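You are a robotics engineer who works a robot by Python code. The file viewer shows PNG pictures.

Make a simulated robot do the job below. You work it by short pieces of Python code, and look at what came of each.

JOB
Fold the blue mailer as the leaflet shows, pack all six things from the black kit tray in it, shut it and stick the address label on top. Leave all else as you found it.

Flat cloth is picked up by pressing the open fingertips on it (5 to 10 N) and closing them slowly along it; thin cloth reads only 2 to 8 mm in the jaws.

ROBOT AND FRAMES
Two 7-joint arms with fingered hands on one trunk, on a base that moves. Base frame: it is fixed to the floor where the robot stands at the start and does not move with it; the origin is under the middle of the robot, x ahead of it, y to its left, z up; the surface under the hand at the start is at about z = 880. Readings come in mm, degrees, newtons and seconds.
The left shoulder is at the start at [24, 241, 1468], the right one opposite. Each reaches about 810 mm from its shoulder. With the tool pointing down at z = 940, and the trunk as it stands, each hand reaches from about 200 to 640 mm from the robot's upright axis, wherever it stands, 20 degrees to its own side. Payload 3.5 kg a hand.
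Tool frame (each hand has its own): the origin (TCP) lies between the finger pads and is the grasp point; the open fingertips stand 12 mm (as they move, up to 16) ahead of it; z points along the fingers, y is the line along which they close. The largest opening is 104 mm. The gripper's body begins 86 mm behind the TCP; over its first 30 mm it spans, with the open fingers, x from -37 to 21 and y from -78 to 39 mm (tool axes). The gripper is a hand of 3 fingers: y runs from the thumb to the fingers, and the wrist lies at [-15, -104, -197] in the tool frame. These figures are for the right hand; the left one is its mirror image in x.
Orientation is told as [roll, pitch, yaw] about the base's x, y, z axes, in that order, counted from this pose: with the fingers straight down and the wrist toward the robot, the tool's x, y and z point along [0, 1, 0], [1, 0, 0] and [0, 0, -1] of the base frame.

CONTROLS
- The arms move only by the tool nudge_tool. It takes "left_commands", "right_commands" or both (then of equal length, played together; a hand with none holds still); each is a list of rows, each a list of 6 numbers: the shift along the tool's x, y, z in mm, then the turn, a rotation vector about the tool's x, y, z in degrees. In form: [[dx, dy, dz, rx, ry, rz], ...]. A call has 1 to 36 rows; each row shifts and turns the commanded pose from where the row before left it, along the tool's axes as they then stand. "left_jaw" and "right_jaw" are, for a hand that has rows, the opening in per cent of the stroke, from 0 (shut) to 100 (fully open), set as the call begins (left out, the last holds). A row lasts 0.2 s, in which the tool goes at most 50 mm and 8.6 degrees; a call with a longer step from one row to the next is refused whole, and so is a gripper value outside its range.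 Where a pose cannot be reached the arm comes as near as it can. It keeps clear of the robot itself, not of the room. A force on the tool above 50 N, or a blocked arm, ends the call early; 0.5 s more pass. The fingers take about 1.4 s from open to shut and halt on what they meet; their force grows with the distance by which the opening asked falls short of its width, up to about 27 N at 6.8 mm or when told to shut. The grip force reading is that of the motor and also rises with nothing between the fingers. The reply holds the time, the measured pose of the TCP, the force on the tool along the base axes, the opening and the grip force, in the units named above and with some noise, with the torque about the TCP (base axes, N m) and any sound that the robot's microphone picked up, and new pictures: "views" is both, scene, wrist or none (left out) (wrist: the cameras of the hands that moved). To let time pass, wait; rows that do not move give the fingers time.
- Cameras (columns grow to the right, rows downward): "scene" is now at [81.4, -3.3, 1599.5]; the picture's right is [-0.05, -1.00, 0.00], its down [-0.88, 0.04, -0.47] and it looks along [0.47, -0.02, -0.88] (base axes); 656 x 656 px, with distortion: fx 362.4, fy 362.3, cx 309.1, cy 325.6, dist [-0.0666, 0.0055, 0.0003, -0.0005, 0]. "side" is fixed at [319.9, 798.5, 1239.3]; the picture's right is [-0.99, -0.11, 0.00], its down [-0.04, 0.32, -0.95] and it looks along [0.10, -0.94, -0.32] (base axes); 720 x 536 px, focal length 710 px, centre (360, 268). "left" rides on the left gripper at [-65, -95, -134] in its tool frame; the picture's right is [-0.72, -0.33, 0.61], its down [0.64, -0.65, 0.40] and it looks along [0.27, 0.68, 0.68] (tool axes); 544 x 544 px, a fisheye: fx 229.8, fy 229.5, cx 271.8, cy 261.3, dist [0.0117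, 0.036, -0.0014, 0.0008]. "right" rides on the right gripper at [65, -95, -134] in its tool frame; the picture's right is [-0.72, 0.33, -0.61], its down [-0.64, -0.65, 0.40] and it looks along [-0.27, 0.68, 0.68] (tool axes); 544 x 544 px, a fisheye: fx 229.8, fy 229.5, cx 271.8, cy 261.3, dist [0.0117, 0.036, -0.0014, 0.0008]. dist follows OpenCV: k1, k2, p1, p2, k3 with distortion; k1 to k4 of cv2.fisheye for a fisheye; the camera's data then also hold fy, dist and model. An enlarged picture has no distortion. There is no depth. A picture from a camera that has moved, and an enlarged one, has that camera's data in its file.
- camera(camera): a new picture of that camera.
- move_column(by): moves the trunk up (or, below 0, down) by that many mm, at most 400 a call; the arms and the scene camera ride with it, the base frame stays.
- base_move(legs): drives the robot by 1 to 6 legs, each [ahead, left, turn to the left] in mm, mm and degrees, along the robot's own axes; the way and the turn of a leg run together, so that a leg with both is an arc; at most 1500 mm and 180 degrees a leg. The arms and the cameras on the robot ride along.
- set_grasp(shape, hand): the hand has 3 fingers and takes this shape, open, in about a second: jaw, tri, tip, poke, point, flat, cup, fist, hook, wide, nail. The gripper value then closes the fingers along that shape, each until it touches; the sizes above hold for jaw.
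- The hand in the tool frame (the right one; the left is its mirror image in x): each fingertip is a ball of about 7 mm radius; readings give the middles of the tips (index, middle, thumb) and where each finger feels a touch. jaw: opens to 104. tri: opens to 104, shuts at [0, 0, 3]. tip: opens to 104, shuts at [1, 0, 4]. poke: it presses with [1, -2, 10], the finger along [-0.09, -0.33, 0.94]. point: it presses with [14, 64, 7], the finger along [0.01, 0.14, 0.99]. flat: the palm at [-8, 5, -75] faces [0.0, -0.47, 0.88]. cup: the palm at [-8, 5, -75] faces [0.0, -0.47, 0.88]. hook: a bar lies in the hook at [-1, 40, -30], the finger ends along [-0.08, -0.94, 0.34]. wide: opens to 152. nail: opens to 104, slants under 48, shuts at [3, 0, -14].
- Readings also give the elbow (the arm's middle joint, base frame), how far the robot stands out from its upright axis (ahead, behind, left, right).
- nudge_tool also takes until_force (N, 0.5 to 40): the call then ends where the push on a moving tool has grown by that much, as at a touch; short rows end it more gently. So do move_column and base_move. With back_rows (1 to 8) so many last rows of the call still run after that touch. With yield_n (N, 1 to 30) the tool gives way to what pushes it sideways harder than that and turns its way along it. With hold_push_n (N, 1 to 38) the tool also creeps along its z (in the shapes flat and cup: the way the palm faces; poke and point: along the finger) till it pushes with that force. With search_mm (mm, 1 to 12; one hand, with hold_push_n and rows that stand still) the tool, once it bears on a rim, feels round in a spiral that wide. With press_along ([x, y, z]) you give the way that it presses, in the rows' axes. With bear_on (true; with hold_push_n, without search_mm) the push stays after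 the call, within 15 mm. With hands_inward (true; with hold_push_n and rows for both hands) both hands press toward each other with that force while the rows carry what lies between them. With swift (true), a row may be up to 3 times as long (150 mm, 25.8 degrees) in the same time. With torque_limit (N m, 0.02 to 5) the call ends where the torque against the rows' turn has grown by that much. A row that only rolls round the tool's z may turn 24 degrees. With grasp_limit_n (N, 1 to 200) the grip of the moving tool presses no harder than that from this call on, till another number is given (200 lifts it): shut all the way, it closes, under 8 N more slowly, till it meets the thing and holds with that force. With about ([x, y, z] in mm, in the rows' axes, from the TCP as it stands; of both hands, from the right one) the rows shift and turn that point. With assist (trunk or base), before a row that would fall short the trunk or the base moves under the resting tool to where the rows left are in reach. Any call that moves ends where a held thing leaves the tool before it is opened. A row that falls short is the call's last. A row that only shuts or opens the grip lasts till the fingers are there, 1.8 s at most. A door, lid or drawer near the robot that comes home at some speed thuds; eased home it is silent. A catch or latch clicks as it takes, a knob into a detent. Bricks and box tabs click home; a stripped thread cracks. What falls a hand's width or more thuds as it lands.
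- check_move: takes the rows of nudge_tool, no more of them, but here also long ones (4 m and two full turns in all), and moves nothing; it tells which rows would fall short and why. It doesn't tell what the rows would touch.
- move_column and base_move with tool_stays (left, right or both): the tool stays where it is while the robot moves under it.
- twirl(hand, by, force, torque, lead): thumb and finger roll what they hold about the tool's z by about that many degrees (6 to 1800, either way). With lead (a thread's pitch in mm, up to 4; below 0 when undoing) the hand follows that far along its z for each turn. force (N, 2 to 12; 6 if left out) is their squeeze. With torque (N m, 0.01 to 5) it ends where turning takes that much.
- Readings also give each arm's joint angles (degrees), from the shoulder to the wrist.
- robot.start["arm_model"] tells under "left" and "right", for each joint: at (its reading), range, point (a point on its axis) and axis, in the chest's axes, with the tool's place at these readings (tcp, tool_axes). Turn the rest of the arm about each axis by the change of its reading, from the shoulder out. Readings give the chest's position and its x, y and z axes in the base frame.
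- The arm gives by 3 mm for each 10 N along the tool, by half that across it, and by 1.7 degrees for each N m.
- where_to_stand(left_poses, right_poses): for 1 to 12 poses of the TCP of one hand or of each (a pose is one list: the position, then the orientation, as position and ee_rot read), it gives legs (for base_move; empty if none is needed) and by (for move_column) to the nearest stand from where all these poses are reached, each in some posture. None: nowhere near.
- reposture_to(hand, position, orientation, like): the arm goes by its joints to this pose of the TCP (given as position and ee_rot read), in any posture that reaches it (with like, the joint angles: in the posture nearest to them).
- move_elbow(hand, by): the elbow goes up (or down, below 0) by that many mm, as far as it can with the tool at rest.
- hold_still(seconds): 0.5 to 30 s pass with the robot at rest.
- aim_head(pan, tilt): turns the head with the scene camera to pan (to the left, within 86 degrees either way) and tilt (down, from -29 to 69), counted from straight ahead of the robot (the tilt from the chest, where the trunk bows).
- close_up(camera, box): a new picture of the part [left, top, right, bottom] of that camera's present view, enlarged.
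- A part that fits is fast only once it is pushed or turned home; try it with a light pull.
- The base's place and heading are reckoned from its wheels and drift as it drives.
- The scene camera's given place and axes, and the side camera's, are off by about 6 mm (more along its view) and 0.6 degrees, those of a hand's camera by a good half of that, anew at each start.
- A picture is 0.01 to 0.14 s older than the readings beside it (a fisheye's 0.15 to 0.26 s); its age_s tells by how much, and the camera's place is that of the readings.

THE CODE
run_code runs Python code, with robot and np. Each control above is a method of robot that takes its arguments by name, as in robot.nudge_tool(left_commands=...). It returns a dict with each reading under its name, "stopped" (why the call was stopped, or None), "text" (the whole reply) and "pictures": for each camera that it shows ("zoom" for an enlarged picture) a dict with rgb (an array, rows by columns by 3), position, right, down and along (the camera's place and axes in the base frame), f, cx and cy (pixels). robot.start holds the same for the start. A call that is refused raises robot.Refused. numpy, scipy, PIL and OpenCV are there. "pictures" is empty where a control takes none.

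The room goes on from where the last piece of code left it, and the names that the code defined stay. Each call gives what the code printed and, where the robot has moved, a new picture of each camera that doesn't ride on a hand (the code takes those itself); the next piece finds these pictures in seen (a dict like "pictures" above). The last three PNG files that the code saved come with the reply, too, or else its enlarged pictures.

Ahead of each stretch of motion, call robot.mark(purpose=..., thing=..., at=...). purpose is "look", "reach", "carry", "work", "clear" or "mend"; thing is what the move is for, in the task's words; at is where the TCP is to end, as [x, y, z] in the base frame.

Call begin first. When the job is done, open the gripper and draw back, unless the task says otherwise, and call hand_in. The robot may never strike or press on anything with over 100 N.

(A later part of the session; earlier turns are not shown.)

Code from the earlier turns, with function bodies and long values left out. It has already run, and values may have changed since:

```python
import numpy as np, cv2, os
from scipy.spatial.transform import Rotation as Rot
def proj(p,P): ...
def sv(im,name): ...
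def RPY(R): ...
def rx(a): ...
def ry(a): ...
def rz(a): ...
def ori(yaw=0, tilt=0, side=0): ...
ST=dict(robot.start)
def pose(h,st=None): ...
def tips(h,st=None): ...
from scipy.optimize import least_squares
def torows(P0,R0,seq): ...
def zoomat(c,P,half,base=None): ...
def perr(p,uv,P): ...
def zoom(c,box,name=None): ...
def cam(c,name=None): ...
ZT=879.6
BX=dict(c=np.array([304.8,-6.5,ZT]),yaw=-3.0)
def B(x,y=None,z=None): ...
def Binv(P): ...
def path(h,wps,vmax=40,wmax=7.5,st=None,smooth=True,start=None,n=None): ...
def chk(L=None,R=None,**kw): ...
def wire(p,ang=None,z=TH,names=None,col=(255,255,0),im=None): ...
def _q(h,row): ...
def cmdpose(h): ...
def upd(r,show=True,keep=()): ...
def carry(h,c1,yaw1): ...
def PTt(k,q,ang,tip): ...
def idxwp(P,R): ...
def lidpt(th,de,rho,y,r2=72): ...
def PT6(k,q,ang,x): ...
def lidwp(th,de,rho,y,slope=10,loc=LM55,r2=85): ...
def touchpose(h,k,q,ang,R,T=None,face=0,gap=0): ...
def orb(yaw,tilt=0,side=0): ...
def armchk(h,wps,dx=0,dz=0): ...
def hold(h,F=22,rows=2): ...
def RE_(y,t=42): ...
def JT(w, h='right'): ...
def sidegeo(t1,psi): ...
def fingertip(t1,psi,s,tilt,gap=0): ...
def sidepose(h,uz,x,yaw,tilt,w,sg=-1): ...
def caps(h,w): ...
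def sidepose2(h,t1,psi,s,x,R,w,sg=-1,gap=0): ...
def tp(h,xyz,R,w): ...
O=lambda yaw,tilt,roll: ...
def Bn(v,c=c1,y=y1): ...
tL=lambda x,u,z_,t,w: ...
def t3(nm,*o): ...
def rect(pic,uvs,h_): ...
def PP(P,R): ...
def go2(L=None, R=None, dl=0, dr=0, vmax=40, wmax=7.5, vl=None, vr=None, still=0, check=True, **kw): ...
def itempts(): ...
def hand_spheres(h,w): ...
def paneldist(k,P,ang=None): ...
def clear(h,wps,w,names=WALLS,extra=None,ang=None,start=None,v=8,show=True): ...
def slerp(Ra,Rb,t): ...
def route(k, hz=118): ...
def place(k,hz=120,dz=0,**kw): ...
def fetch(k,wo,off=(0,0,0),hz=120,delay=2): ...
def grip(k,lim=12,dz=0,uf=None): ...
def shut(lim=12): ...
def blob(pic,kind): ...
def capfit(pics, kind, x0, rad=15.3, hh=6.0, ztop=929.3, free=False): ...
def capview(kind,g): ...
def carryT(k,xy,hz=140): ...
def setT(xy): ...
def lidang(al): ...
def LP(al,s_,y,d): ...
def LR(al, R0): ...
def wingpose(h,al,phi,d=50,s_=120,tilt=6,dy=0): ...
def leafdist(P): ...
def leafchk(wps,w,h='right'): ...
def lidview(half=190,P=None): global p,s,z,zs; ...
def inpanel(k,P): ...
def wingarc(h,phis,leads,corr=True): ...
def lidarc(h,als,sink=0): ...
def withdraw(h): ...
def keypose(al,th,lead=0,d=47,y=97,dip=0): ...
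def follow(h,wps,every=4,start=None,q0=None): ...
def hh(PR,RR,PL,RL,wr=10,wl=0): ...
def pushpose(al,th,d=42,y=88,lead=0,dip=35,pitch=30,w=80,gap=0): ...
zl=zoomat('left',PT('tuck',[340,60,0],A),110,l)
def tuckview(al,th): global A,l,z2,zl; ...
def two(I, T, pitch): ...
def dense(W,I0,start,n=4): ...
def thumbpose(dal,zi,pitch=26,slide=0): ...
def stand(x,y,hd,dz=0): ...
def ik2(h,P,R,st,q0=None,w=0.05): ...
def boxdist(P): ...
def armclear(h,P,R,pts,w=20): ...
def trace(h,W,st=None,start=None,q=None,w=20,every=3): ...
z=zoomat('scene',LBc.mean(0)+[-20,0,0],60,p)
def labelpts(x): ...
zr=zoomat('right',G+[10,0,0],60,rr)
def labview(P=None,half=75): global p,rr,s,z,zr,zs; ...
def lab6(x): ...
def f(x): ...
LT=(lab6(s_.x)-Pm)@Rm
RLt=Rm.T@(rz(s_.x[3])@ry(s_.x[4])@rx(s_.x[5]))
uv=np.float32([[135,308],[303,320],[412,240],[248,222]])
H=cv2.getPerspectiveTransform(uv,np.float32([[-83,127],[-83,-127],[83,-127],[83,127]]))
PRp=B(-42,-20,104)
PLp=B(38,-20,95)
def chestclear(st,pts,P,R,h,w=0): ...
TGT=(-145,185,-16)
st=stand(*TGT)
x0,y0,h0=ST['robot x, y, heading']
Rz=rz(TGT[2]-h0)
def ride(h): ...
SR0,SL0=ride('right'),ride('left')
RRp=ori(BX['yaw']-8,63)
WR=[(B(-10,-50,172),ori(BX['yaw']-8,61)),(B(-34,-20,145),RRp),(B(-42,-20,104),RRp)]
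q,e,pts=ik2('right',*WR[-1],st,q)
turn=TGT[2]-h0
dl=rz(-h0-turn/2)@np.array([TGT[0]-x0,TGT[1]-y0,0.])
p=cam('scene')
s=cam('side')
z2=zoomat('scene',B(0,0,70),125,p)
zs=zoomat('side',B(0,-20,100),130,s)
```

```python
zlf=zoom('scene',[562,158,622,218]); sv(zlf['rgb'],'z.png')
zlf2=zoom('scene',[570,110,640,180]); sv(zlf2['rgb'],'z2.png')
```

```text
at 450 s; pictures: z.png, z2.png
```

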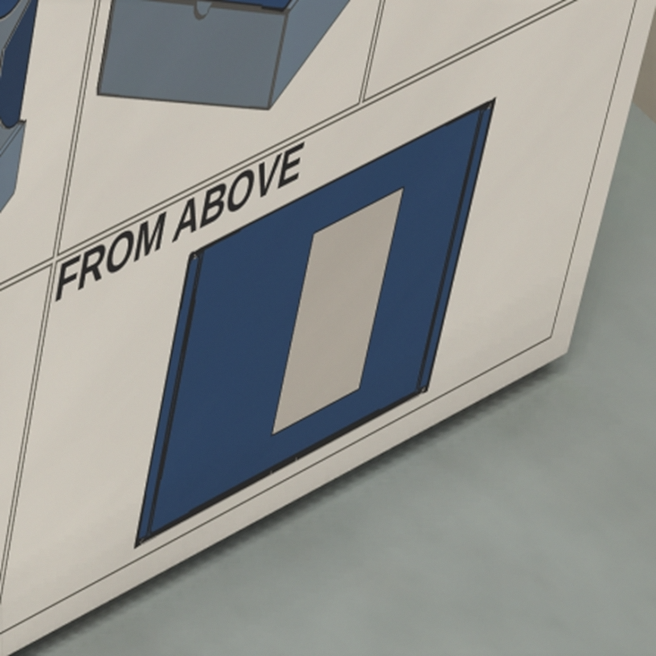

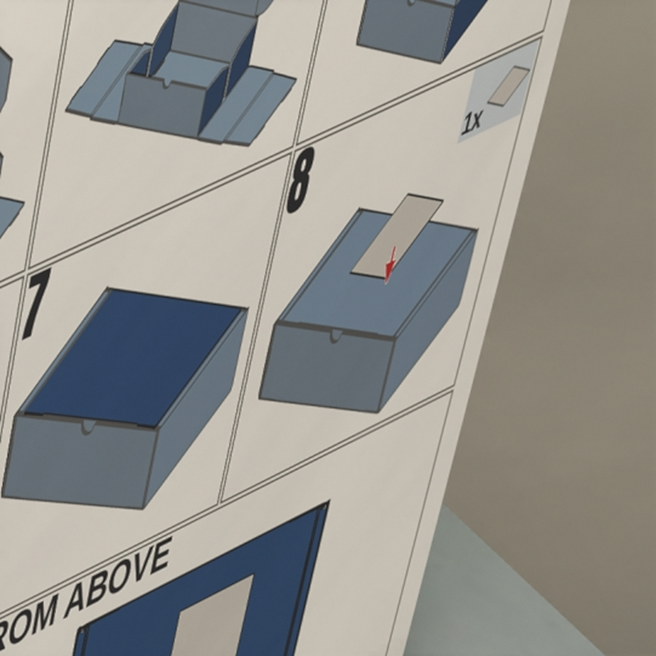

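```python
uv=np.float32([[136,547],[426,391],[495,98],[190,253]]); H=cv2.getPerspectiveTransform(uv,np.float32([[-82.7,126.4],[-82.7,-126.4],[82.7,-126.4],[82.7,126.4]]))
Lq=cv2.perspectiveTransform(np.float32([[[272,435],[359,388],[403,187],[314,233]]]),H)[0]; print(Lq.round(1),Lq.mean(0))
z2=zoomat('scene',B(0,0,70),125,p)
obs=[(z2,(137,407),'outL',None)]
def f(x):
    b=lambda v:np.r_[x[:2],ZT]+rz(x[2])@np.array(v,float)
    return np.r_[perr(z2,(136,406),b([-82.5,126.4,80])),perr(z2,(171,234),b([82.5,126.4,80])),perr(z2,(509,437),b([-82.5,-126.4,80])),perr(z2,(149,471),b([-82.5,126.4,0])),perr(z2,(484,498),b([-82.5,-126.4,0]))]
s_=least_squares(f,[357,-46,-24.5]); print(s_.x.round(2),np.linalg.norm(s_.fun.reshape(-1,3),axis=1).round(1))
rr=cam('right'); l=cam('left'); sv(np.hstack([wire(rr,names=['front','lid','outL','outR'],z=0),wire(l,names=['front','lid','outL','outR'],z=0)]),'z.png')
```

```text
[[-56.9  17.8]
 [-56.5 -57.8]
 [ 57.1 -57.2]
 [ 56.9  17.5]] [  0.2 -19.9]
[358.  -47.4 -24.7] [0.4 0.8 0.6 0.1 0.6]
at 450 s; pictures: z.png
```

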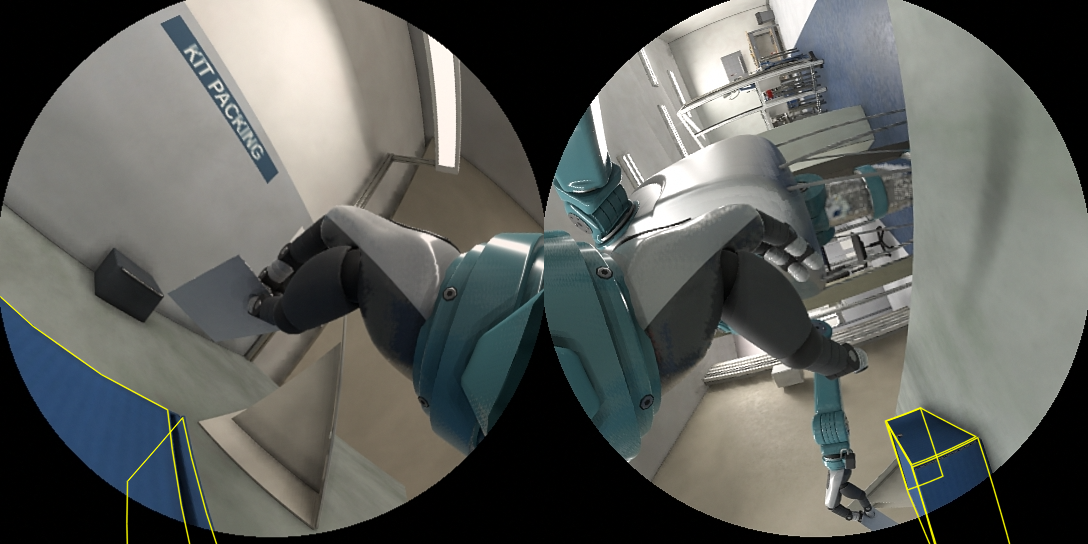

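```python
BX.update(c=np.array([358.,-47.4,ZT]),yaw=-24.7); yb=B(0,1,0)-B(0,0,0); xb=B(1,0,0)-B(0,0,0)
FT=(LT[2]+LT[3])/2
def labpose(pitch,F,dyaw=0,roll=0):
    R=rz(BX['yaw']+dyaw)@ry(pitch)@rx(roll)@RLt.T; return F-R@FT,R
F0=B(56.75,-20,80.3)
PA,RA=labpose(30,F0+[0,0,12]); print(Binv(PA).round(1),RPY(RA))
WR=[(B(0,-90,172),slerp(pose('right')[1],RA,.6)),(PA+[0,0,14]-yb*8,RA),(PA,RA)]
RLp=ori(-80,20)
WL=[(np.array([290,215,1040.]),slerp(pose('left')[1],RLp,.45)),(B(25,85,150),RLp)]
q=trace('right',WR,w=0,every=3); ql=trace('left',WL,w=40,every=4)
lowz=min((P+LT@R.T)[:,2].min() for P,R in path('right',WR,start=cmdpose('right'),vmax=10,wmax=3)); print(lowz-ZT)
print(hh(*WR[-1],*WL[-1],0,40))
PB=F0+Rot.from_rotvec(-yb*np.radians(16)).apply(PA-[0,0,12]-F0); print(Binv(PB))
chk(R=WR+[(PB,RA)],L=WL+[(B(44,-20,95),RLp)])
```

```text
[-32.4 -22.1 142.9] [-19.8 -63.9 -12.4]
   [ 385. -208. 1055.] [ 20.  18. -33.  91. -68. -48.  86.] 0.0 elb [ -84. -166. 1065.] wr [ 188. -102. 1069.] {'hl': 112, 'fl': 237, 'hb': 62, 'fb': 68, 'tab': 137}
   [ 334. -163. 1054.] [ 12.  19. -37. 101. -74. -53.  84.] 0.0 elb [-126. -156. 1051.] wr [ 136.  -59. 1059.] {'hl': 160, 'fl': 298, 'hb': 64, 'fb': 100, 'tab': 128}
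   [ 318. -107. 1049.] [  9.  15. -42. 102. -83. -57.  83.] 0.0 elb [-132. -130. 1043.] wr [ 119.   -6. 1046.] {'hl': 218, 'fl': 349, 'hb': 73, 'fb': 124, 'tab': 115}
   [ 319.  -54. 1022.] [ 10.   9. -49.  92. -92. -61.  88.] 0.0 elb [-120. -100. 1039.] wr [ 118.   44. 1013.] {'hl': 270, 'fl': 381, 'hb': 45, 'fb': 130, 'tab': 81}
{'hl': 112, 'fl': 237, 'hb': 45, 'fb': 68, 'tab': 81}
   [221. 264. 998.] [ 28.  46. -39.  84. -56.  99.  14.] 0.0 elb [ 129.  567. 1142.] wr [ 359.  418. 1084.] {'hl': 601, 'fl': 703, 'hb': 173, 'fb': 289, 'tab': 87}
   [ 251.  248. 1026.] [ 28.  48. -37.  88. -50.  87.  35.] 0.0 elb [ 129.  577. 1151.] wr [ 360.  424. 1110.] {'hl': 580, 'fl': 708, 'hb': 160, 'fb': 305, 'tab': 118}
   [ 286.  219. 1040.] [ 30.  48. -38.  91. -51.  73.  55.] 0.0 elb [ 136.  575. 1155.] wr [ 360.  409. 1130.] {'hl': 538, 'fl': 692, 'hb': 138, 'fb': 301, 'tab': 138}
   [ 325.  175. 1040.] [ 36.  45. -43.  92. -59.  58.  79.] 0.0 elb [ 155.  555. 1157.] wr [ 364.  369. 1145.] {'hl': 485, 'fl': 651, 'hb': 99, 'fb': 274, 'tab': 136}
   [ 368.  106. 1037.] [ 48.  36. -54.  87. -75.  44. 111.] 0.0 elb [ 194.  503. 1166.] wr [ 377.  291. 1163.] {'hl': 410, 'fl': 573, 'hb': 66, 'fb': 229, 'tab': 135}
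   [ 416.   19. 1030.] [ 61.  20. -64.  68. -92.  40. 142.] 0.0 elb [ 230.  405. 1192.] wr [ 402.  185. 1179.] {'hl': 320, 'fl': 467, 'hb': 50, 'fb': 192, 'tab': 131}
{'hl': 320, 'fl': 467, 'hb': 50, 'fb': 192, 'tab': 87}
92.29999999999984
84.14766702085997
[-42.9 -22.1 104.3]
21 rows; every row is in reach
left fingertips at the last pose, as now bent (base frame): [[392.0, -129.0, 987.0], [409.0, -126.0, 987.0], [382.0, -41.0, 956.0]]
right fingertips at the last pose, as now bent (base frame): [[316.0, -47.0, 985.0], [308.0, -60.0, 987.0], [308.0, -49.0, 979.0]]
at 450 s; pictures: scene, side
```

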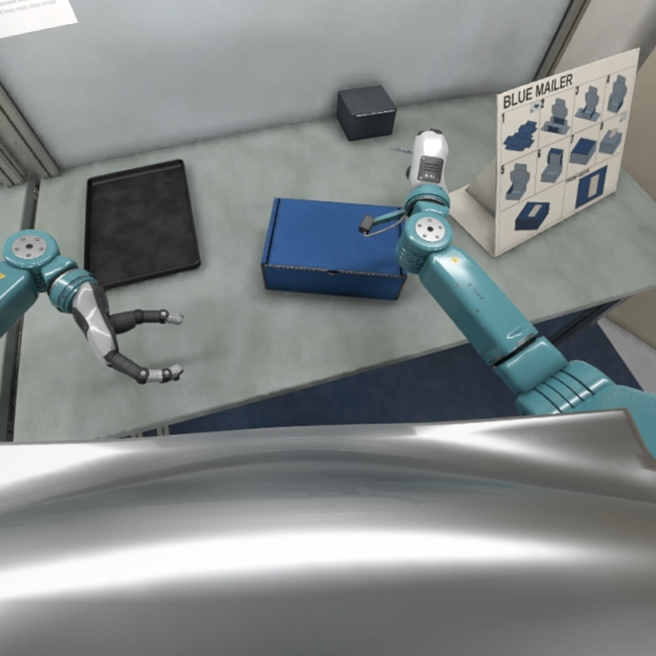

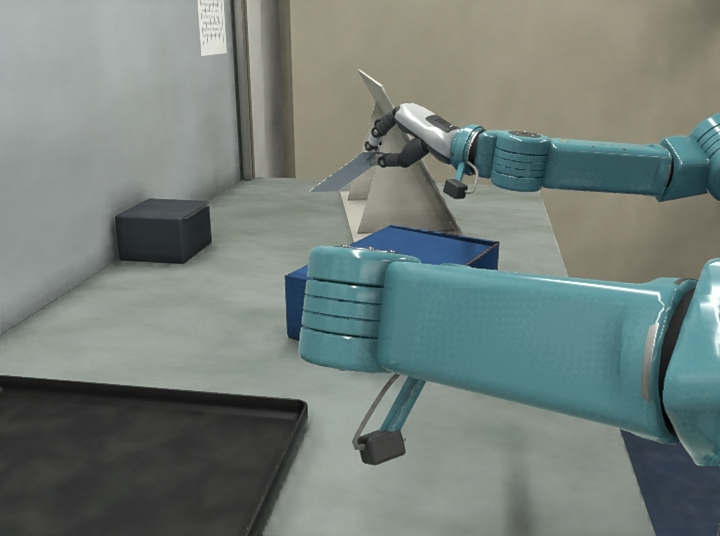

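```python
r=go2(R=WR,L=WL,vmax=35,vr=20,still=2,left_jaw=3)
def lidlab():
    global p,s,rr,l,z,zs,zr,zl
    p=cam('scene'); s=cam('side'); rr=cam('right'); l=cam('left'); C=B(5,-20,100)
    z=zoomat('scene',B(0,-10,85),95,p); zs=zoomat('side',C,85,s); zr=zoomat('right',C,95,rr); zl=zoomat('left',C,85,l)
    TG=np.array([B(-56.75,17.75,79),B(-56.75,-57.75,79),B(56.75,-57.75,80.3),B(56.75,17.75,80.3)])
    def o(q): 
        im=q['rgb'].copy(); cv2.polylines(im,[np.round(proj(q,TG)*8).astype(np.int32)],True,(255,255,0),1,cv2.LINE_AA,3); return im
    sv(o(z),'z.png'); sv(o(zs),'zs.png'); sv(np.hstack([o(zr),o(zl)]),'zr.png')
lidlab()
```

```text
t 453.9 stopped: None
  L [ 414.9   19.6 1029.8] [  0.3 -19.9 -80.2] F [-0.4 -0.5  0.1] w 2.4 g 0.1 elb [ 235.  410. 1198.]
  R [ 318.8  -53.2 1023. ] [-19.3 -63.8 -12.6] F [ 0.5 -0.1  0. ] w 0.1 g 16.0 elb [-120.  -99. 1038.]
   ['right_touch: [[5.2, -1.9, 2.5], [-10.9, -2.0, 3.0], [-1.7, -1.5, 1.6]]']
at 454 s; pictures: scene, side, z.png, zs.png, zr.png
```

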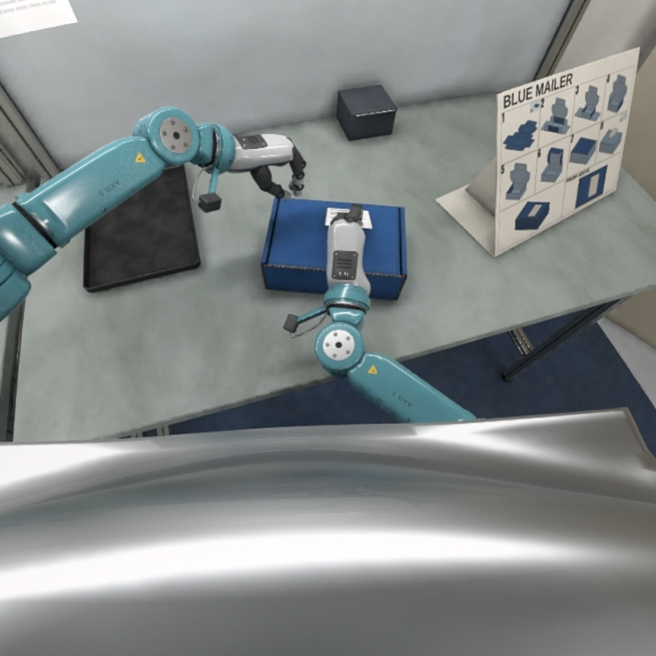

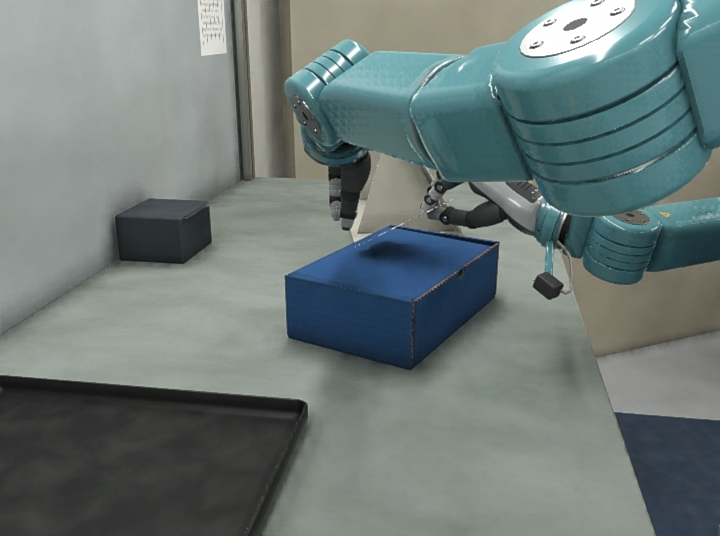

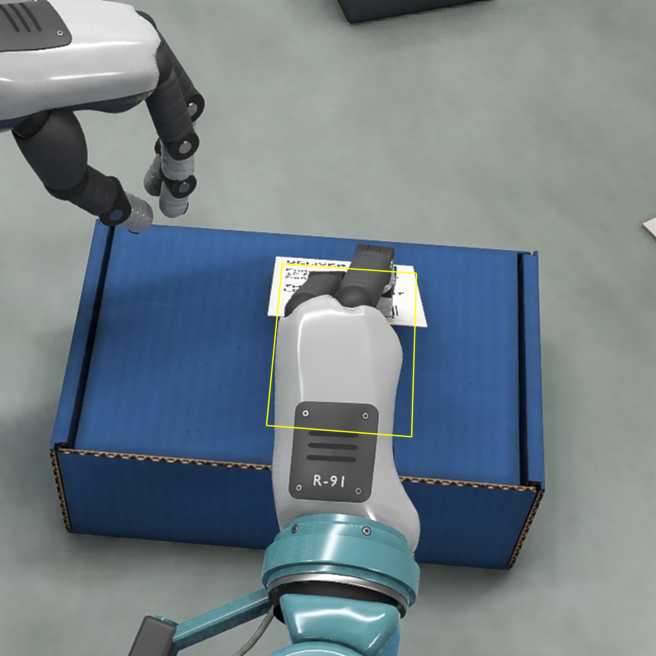

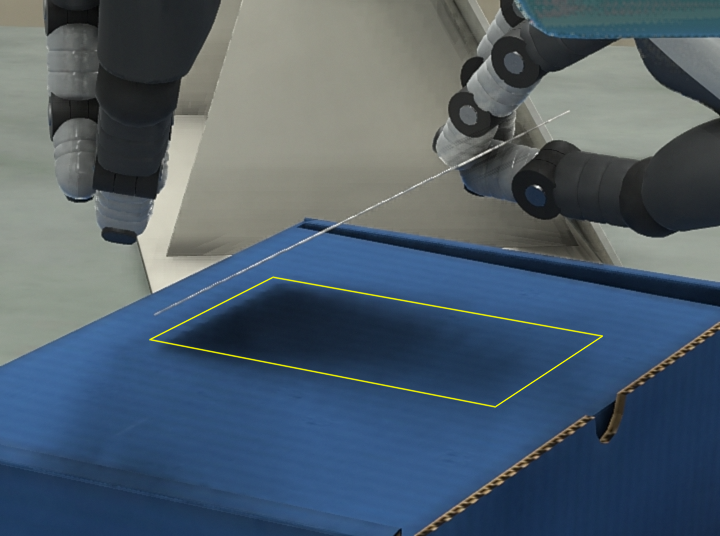

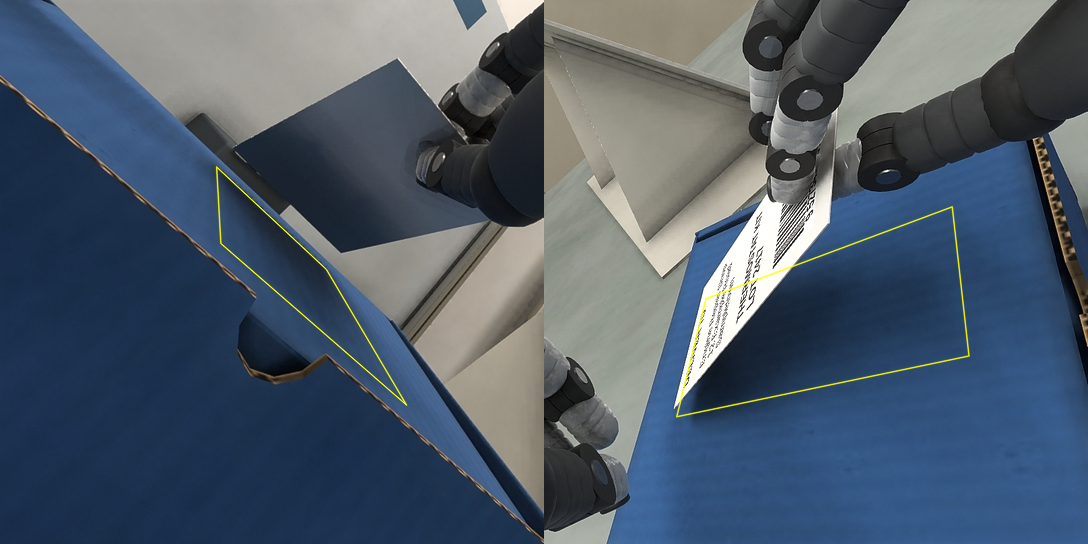

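```python
def f(x):
    Lp=lab6(x); return np.r_[perr(z,(276,257),Lp[3]),perr(z,(413,266),Lp[2]),perr(z,(268,316),Lp[0]),perr(z,(427,327),Lp[1]),.6*perr(zs,(155,314),Lp[3]),.6*perr(zs,(569,111),Lp[1]),
        .7*perr(zr,(234,149),Lp[3]),.7*perr(zr,(398,59),Lp[0]),.7*perr(zr,(341,252),Lp[2]),.5*perr(zl,(130,408),Lp[3]),.5*perr(zl,(286,222),Lp[0])]
s_=least_squares(f,[310,-48,1028,-24.7,30,0]); print(s_.x.round(1),np.linalg.norm(s_.fun.reshape(-1,3),axis=1).round(1)); print(Binv(lab6(s_.x)).round(1))
# the box in the same scene picture
def g(x):
    b=lambda v:np.r_[x[:2],ZT]+rz(x[2])@np.array(v,float)
    return np.r_[perr(z,(50,447),b([-82.5,126.4,80])),perr(z,(97,220),b([82.5,126.4,80])),perr(z,(545,488),b([-82.5,-126.4,80])),perr(z,(538,251),b([82.5,-126.4,80])),perr(z,(67,532),b([-82.5,126.4,0])),perr(z,(512,568),b([-82.5,-126.4,0]))]
s2=least_squares(g,[357,-46,-24.5]); print(s2.x.round(2),np.linalg.norm(s2.fun.reshape(-1,3),axis=1).round(1))
def f2(x):
    Lp=lab6(x); return np.r_[perr(z,(276,257),Lp[3]),perr(z,(413,266),Lp[2]),perr(z,(268,316),Lp[0]),perr(z,(427,327),Lp[1]),.3*(x[2]-s_.x[2]),.5*(x[4:]-s_.x[4:])]
s3=least_squares(f2,s_.x); print('scene only',s3.x.round(1),Binv(lab6(s3.x)).round(1).tolist())
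```

```text
[ 308.6  -44.  1027.7  -24.4   30.6   -0.1] [0.3 0.2 0.1 0.2 0.9 1.2 1.2 0.7 0.5 0.7 0.6]
[[-46.5  20.2 148.1]
 [-46.  -55.3 148.2]
 [ 51.7 -54.7  90.5]
 [ 51.2  20.8  90.3]]
[357.8 -46.8 -24.8] [0.5 1.2 0.3 0.9 0.6 1.4]
scene only [ 308.6  -43.9 1027.8  -24.3   30.6   -0. ] [[-46.6, 20.3, 148.2], [-46.1, -55.2, 148.2], [51.6, -54.6, 90.3], [51.1, 20.9, 90.3]]
at 454 s; pictures: none, as the robot has not moved
```

```python
Pc,Rc=cmdpose('right'); Pt=Pc+xb*5.2-yb*2.6+[0,0,-10.1]
arc=lambda a:F0+Rot.from_rotvec(-yb*np.radians(a)).apply(Pt-F0)
WR=[(Pt+[0,0,3],Rc),(Pt,Rc),(arc(5),Rc),(arc(10),Rc),(arc(15.3),Rc)]
print([Binv(w[0]).round(1).tolist() for w in WR]); clear('right',WR[-1:],8,start=WR[-2])
Pl,Rl=pose('left'); TL=(tips('left')-Pl)@Rl
def thumbat(x,y,z_): return B(x,y,z_)-RLp@TL[2],RLp
WL=[thumbat(40,30,135),thumbat(44,-12,104)]
print(min(hh(*WR[-1],P,R,0,3) for P,R in WL))
r=go2(R=WR,L=WL,vr=7,vl=18,still=2)
print(Binv(tips('right')).round(1),Binv(tips('left')).round(1))
lidlab()
```

```text
[[-27.2, -24.7, 135.8], [-27.2, -24.7, 132.8], [-31.4, -24.7, 125.2], [-35.0, -24.7, 117.4], [-38.1, -24.7, 108.7]]
{'front': (10.4, [-38.0, -25.0, 109.0], [0.0, -26.0, -40.0]), 'lid': (10.7, [-38.0, -25.0, 109.0], [0.0, -13.0, 3.0]), 'tuck': (12.0, [-38.0, -25.0, 109.0], [0.0, -24.0, -32.0])}
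42.44349785817113
t 456.8 stopped: None
  L [395.6 -83.4 989.3] [  0.3 -19.9 -80.2] F [-0.3  0.2  0.3] w 3.1 g 0.1 elb [ 208.  299. 1194.]
  R [312.8 -52.4 988.6] [-19.3 -63.9 -12.5] F [-0.5  0.4 -0.3] w 0.1 g 15.8 elb [-123.  -97. 1034.]
   ['right_touch: [[5.1, -0.1, 4.0], [-9.5, -2.3, 4.3], [-0.9, -1.6, 1.2]]']
[[-34.6 -18.5 110. ]
 [-36.9 -34.7 112.1]
 [-38.7 -25.5 103.5]] [[ 49.3 -27.6 109.1]
 [ 64.2 -19.3 109.3]
 [ 43.6  -9.9 103.8]]
at 457 s; pictures: scene, side, z.png, zs.png, zr.png
```

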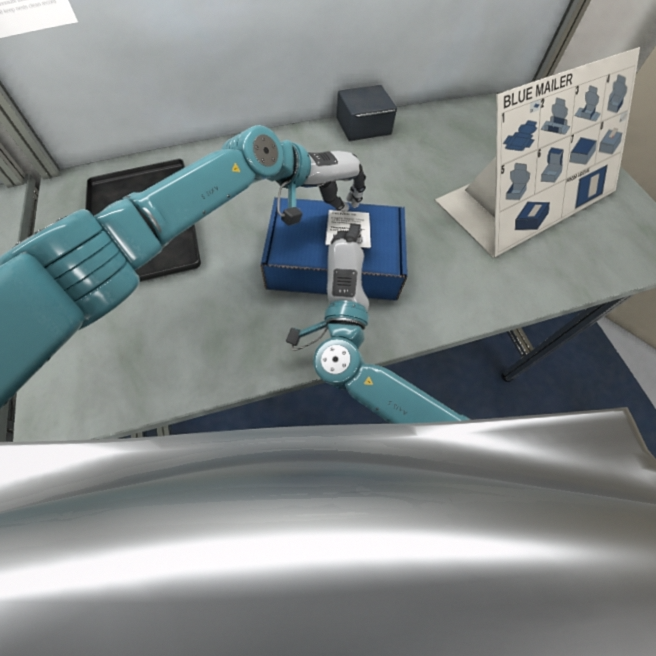

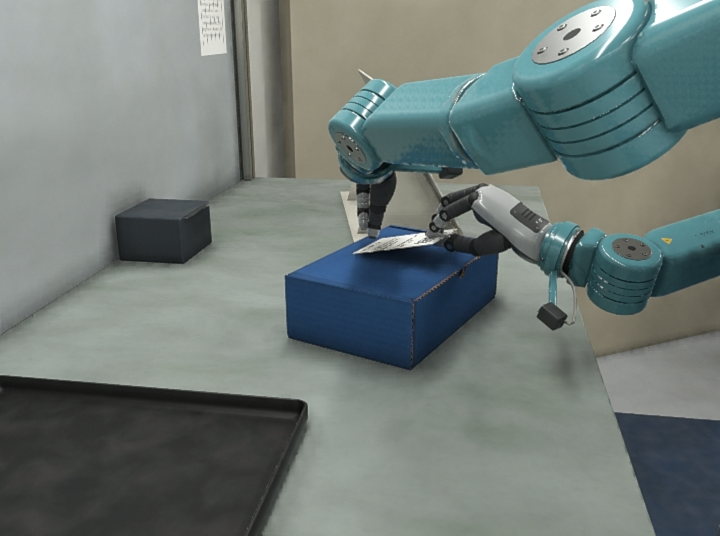

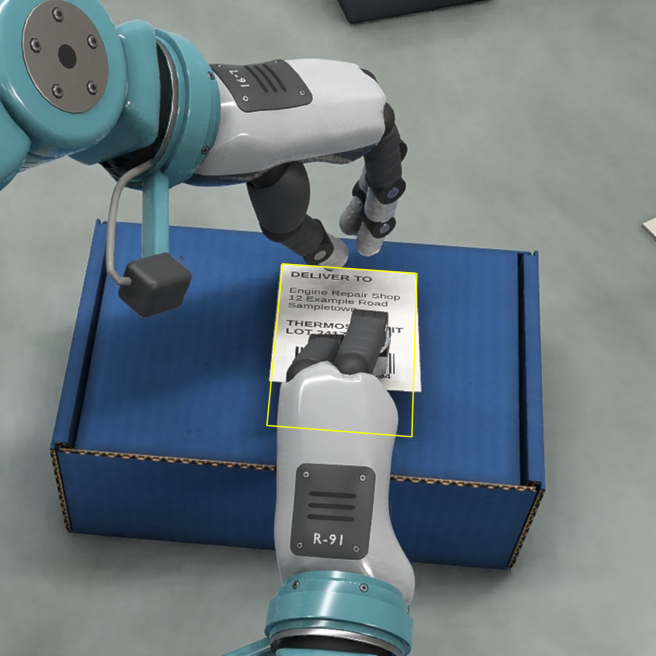

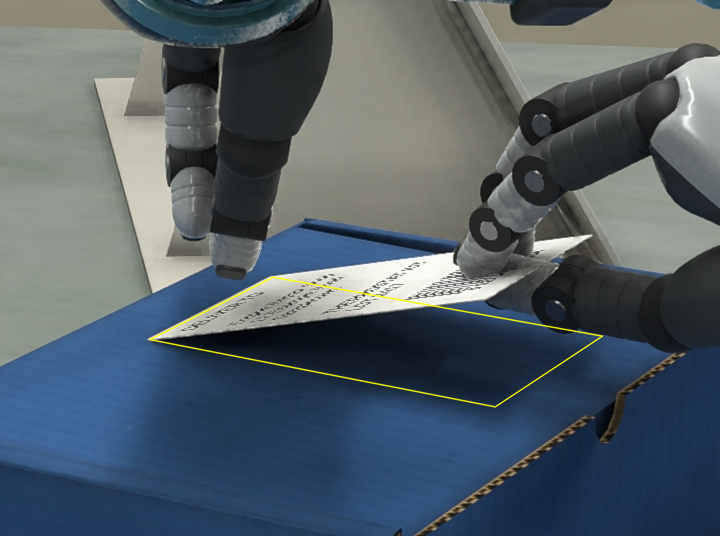

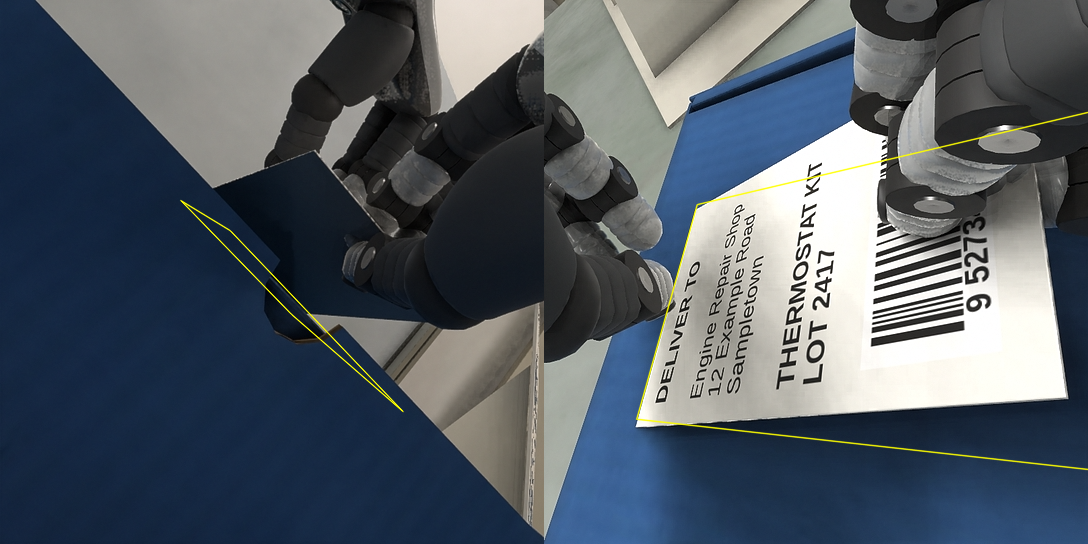

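```python
Pl,Rl=cmdpose('left')
robot.mark(purpose='work',thing='address label',at=(Pl+[0,0,-14]).round().tolist())
rows=torows(Pl,Rl,[(Pl+[0,0,-d],Rl) for d in (4,8,10,11.5,13,14.5,16,17.5,19)])
r=upd(robot.nudge_tool(left_commands=rows,until_force=2.0),keep=('right',)); print(r.get('left_touch'),Binv(tips('left')).round(1),ST['right_contact_force'])
lidlab()
```

```text
t 458.4 stopped: stopped in row 6 (left hand): the force on the tool changed by as much as was asked; the commanded pose now lies on the row's line, as far along as the tool got
  L [394.5 -83.5 980.9] [  0.3 -19.9 -80.3] F [0.1 0.4 1. ] w 2.9 g 0.0 elb [ 208.  288. 1197.]
  R [312.7 -52.4 988.6] [-19.3 -63.9 -12.5] F [-0.4 -0.2  1.1] w 0.1 g 16.0 elb [-123.  -96. 1041.]
[None, None, [-3.2, -11.6, 12.4]] [[ 48.3 -28.2 100.7]
 [ 63.2 -19.9 100.9]
 [ 44.4 -10.7  95.7]] [-0.4, -0.2, 1.1]
at 458 s; pictures: scene, side, z.png, zs.png, zr.png
```

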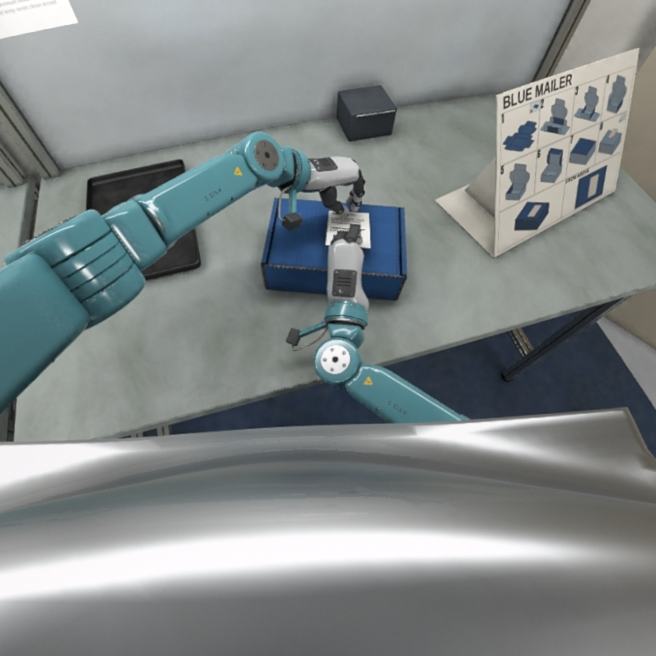

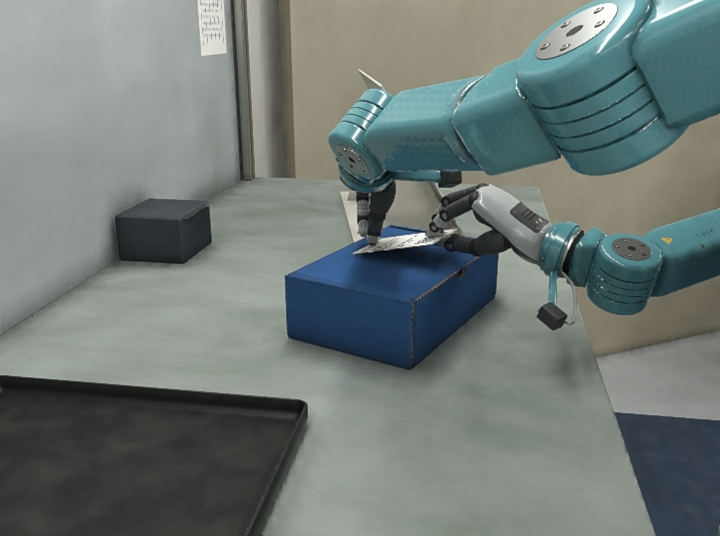

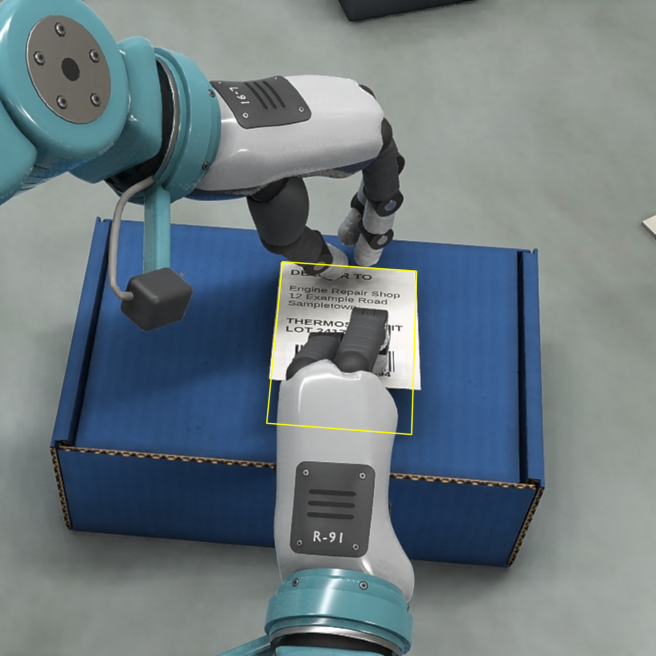

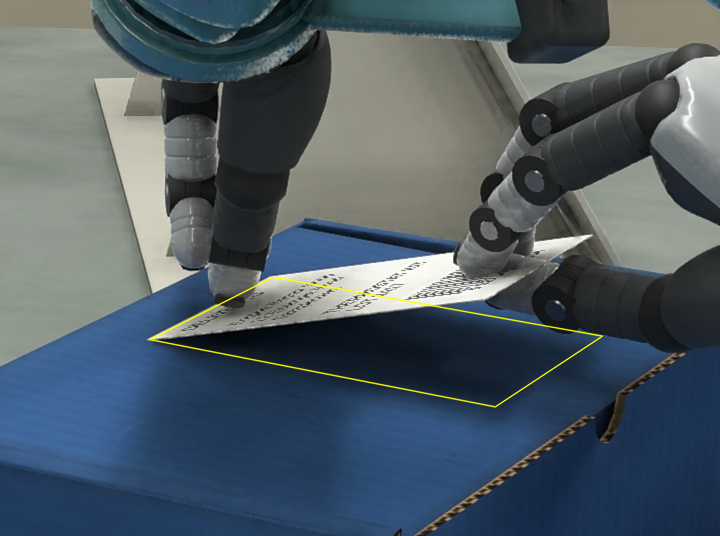

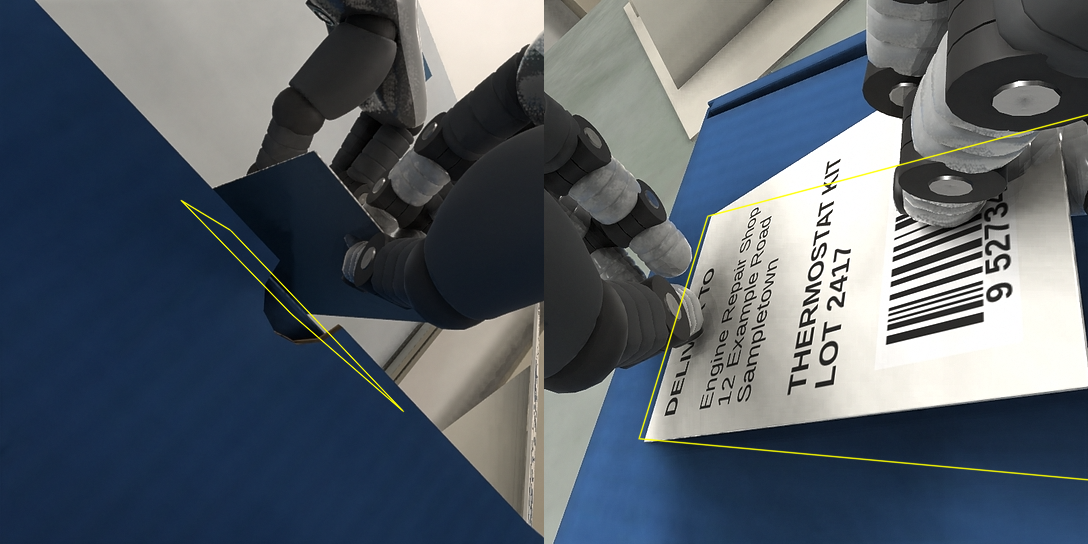

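```python
Pc,Rc=cmdpose('right'); Pl,Rl=cmdpose('left')
WR=[(Pc-xb*14+[0,0,-1],rz(3)@Rc),(Pc-xb*34+[0,0,-1]-yb*2,rz(8)@Rc)]
clear('right',WR,9); q=trace('right',WR,w=9,every=5); q,e,pts=ik2('right',*WR[-1],ST,q); print(chestclear(ST,pts,*WR[-1],'right'))
chk(R=WR)
```

```text
{'front': (8.3, [-72.0, -27.0, 108.0], [0.0, -15.0, -4.0]), 'lid': (9.4, [-52.0, -25.0, 108.0], [0.0, -13.0, 3.0]), 'tuck': (9.9, [-72.0, -27.0, 108.0], [0.0, -13.0, 3.0])}
   [297. -47. 987.] [  8.  12. -51.  89. -97. -61.  96.] 0.0 elb [-140. -110. 1038.] wr [ 90.  37. 977.] {'hl': 280, 'fl': 383, 'hb': 7, 'fb': 145, 'tab': 46}
   [281. -42. 987.] [  6.  16. -53.  94. -97. -59.  97.] 0.0 elb [-156. -127. 1040.] wr [ 69.  27. 977.] {'hl': 287, 'fl': 384, 'hb': 7, 'fb': 161, 'tab': 46}
{'hl': 280, 'fl': 383, 'hb': 7, 'fb': 145, 'tab': 46}
19
2 rows; every row is in reach
right fingertips at the last pose, as now bent (base frame): [[287.0, -37.0, 989.0], [280.0, -52.0, 990.0], [280.0, -42.0, 982.0]]
at 458 s; pictures: scene, side
```

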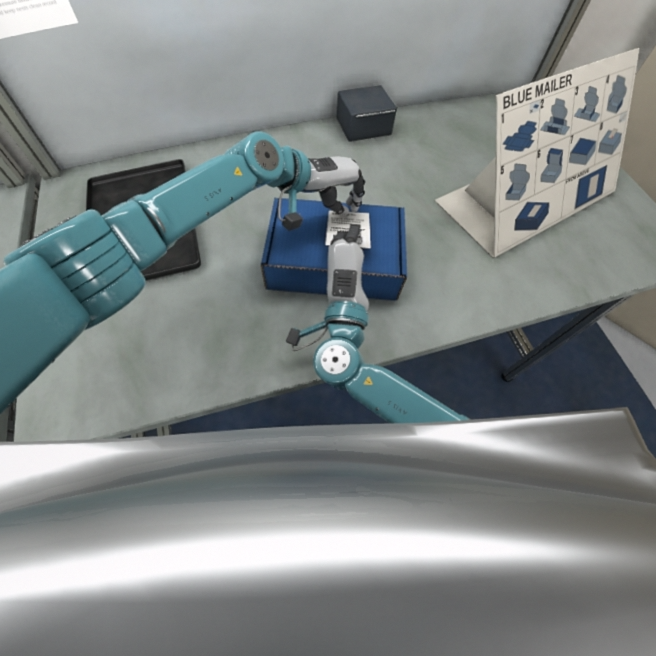

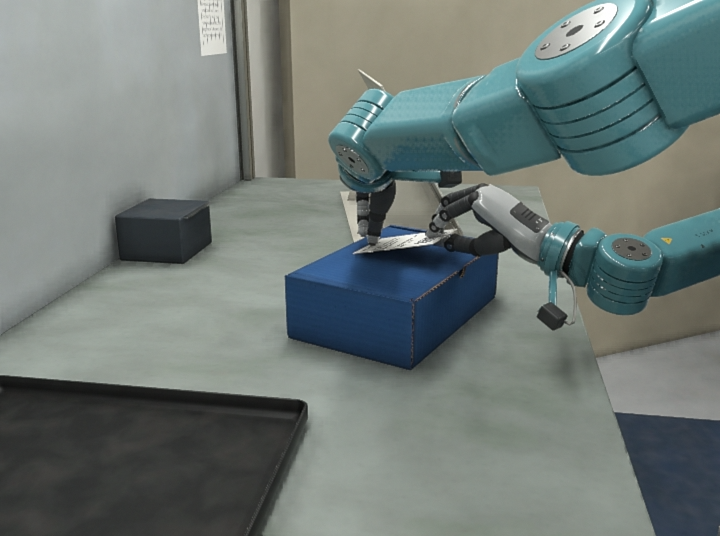

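```python
rR=[[0.]*6]*3+torows(Pc,Rc,path('right',WR,start=(Pc,Rc),vmax=7,wmax=3))+[[0.]*6]*2
dz=np.interp(np.arange(1,len(rR)+1),[0,2,4,len(rR)-3],[0,1.5,2.3,4.5])
rL=torows(Pl,Rl,[(Pl+[0,0,-d],Rl) for d in dz])
robot.mark(purpose='clear',thing='address label',at=WR[-1][0].round().tolist())
r=upd(robot.nudge_tool(left_commands=rL,right_commands=rR,right_jaw=10)); print(r.get('left_touch'),r.get('right_touch'),Binv(tips('left')).round(1),Binv(tips('right')).round(1),[l_ for l_ in r['text'].split('\n') if 'heard' in l_ or 'sound' in l_])
lidlab()
```

```text
t 461.6 stopped: None
  L [395.5 -82.8 976.1] [  0.3 -19.9 -80.2] F [-0.4  0.4  1.5] w 3.1 g 0.0 elb [ 214.  292. 1209.]
  R [279.7 -39.3 986.7] [-19.2 -63.8  -4.7] F [ 0.7  0.1 -0.2] w 7.9 g 0.0 elb [-158. -128. 1039.]
[None, None, [-4.2, -13.3, 12.3]] None [[ 48.9 -27.1  95.9]
 [ 63.8 -18.8  96.1]
 [ 44.2  -9.6  90.7]] [[-65.9 -17.3 115.8]
 [-65.5 -35.1 117.6]
 [-78.  -28.6  94.4]] []
at 462 s; pictures: scene, side, z.png, zs.png, zr.png
```

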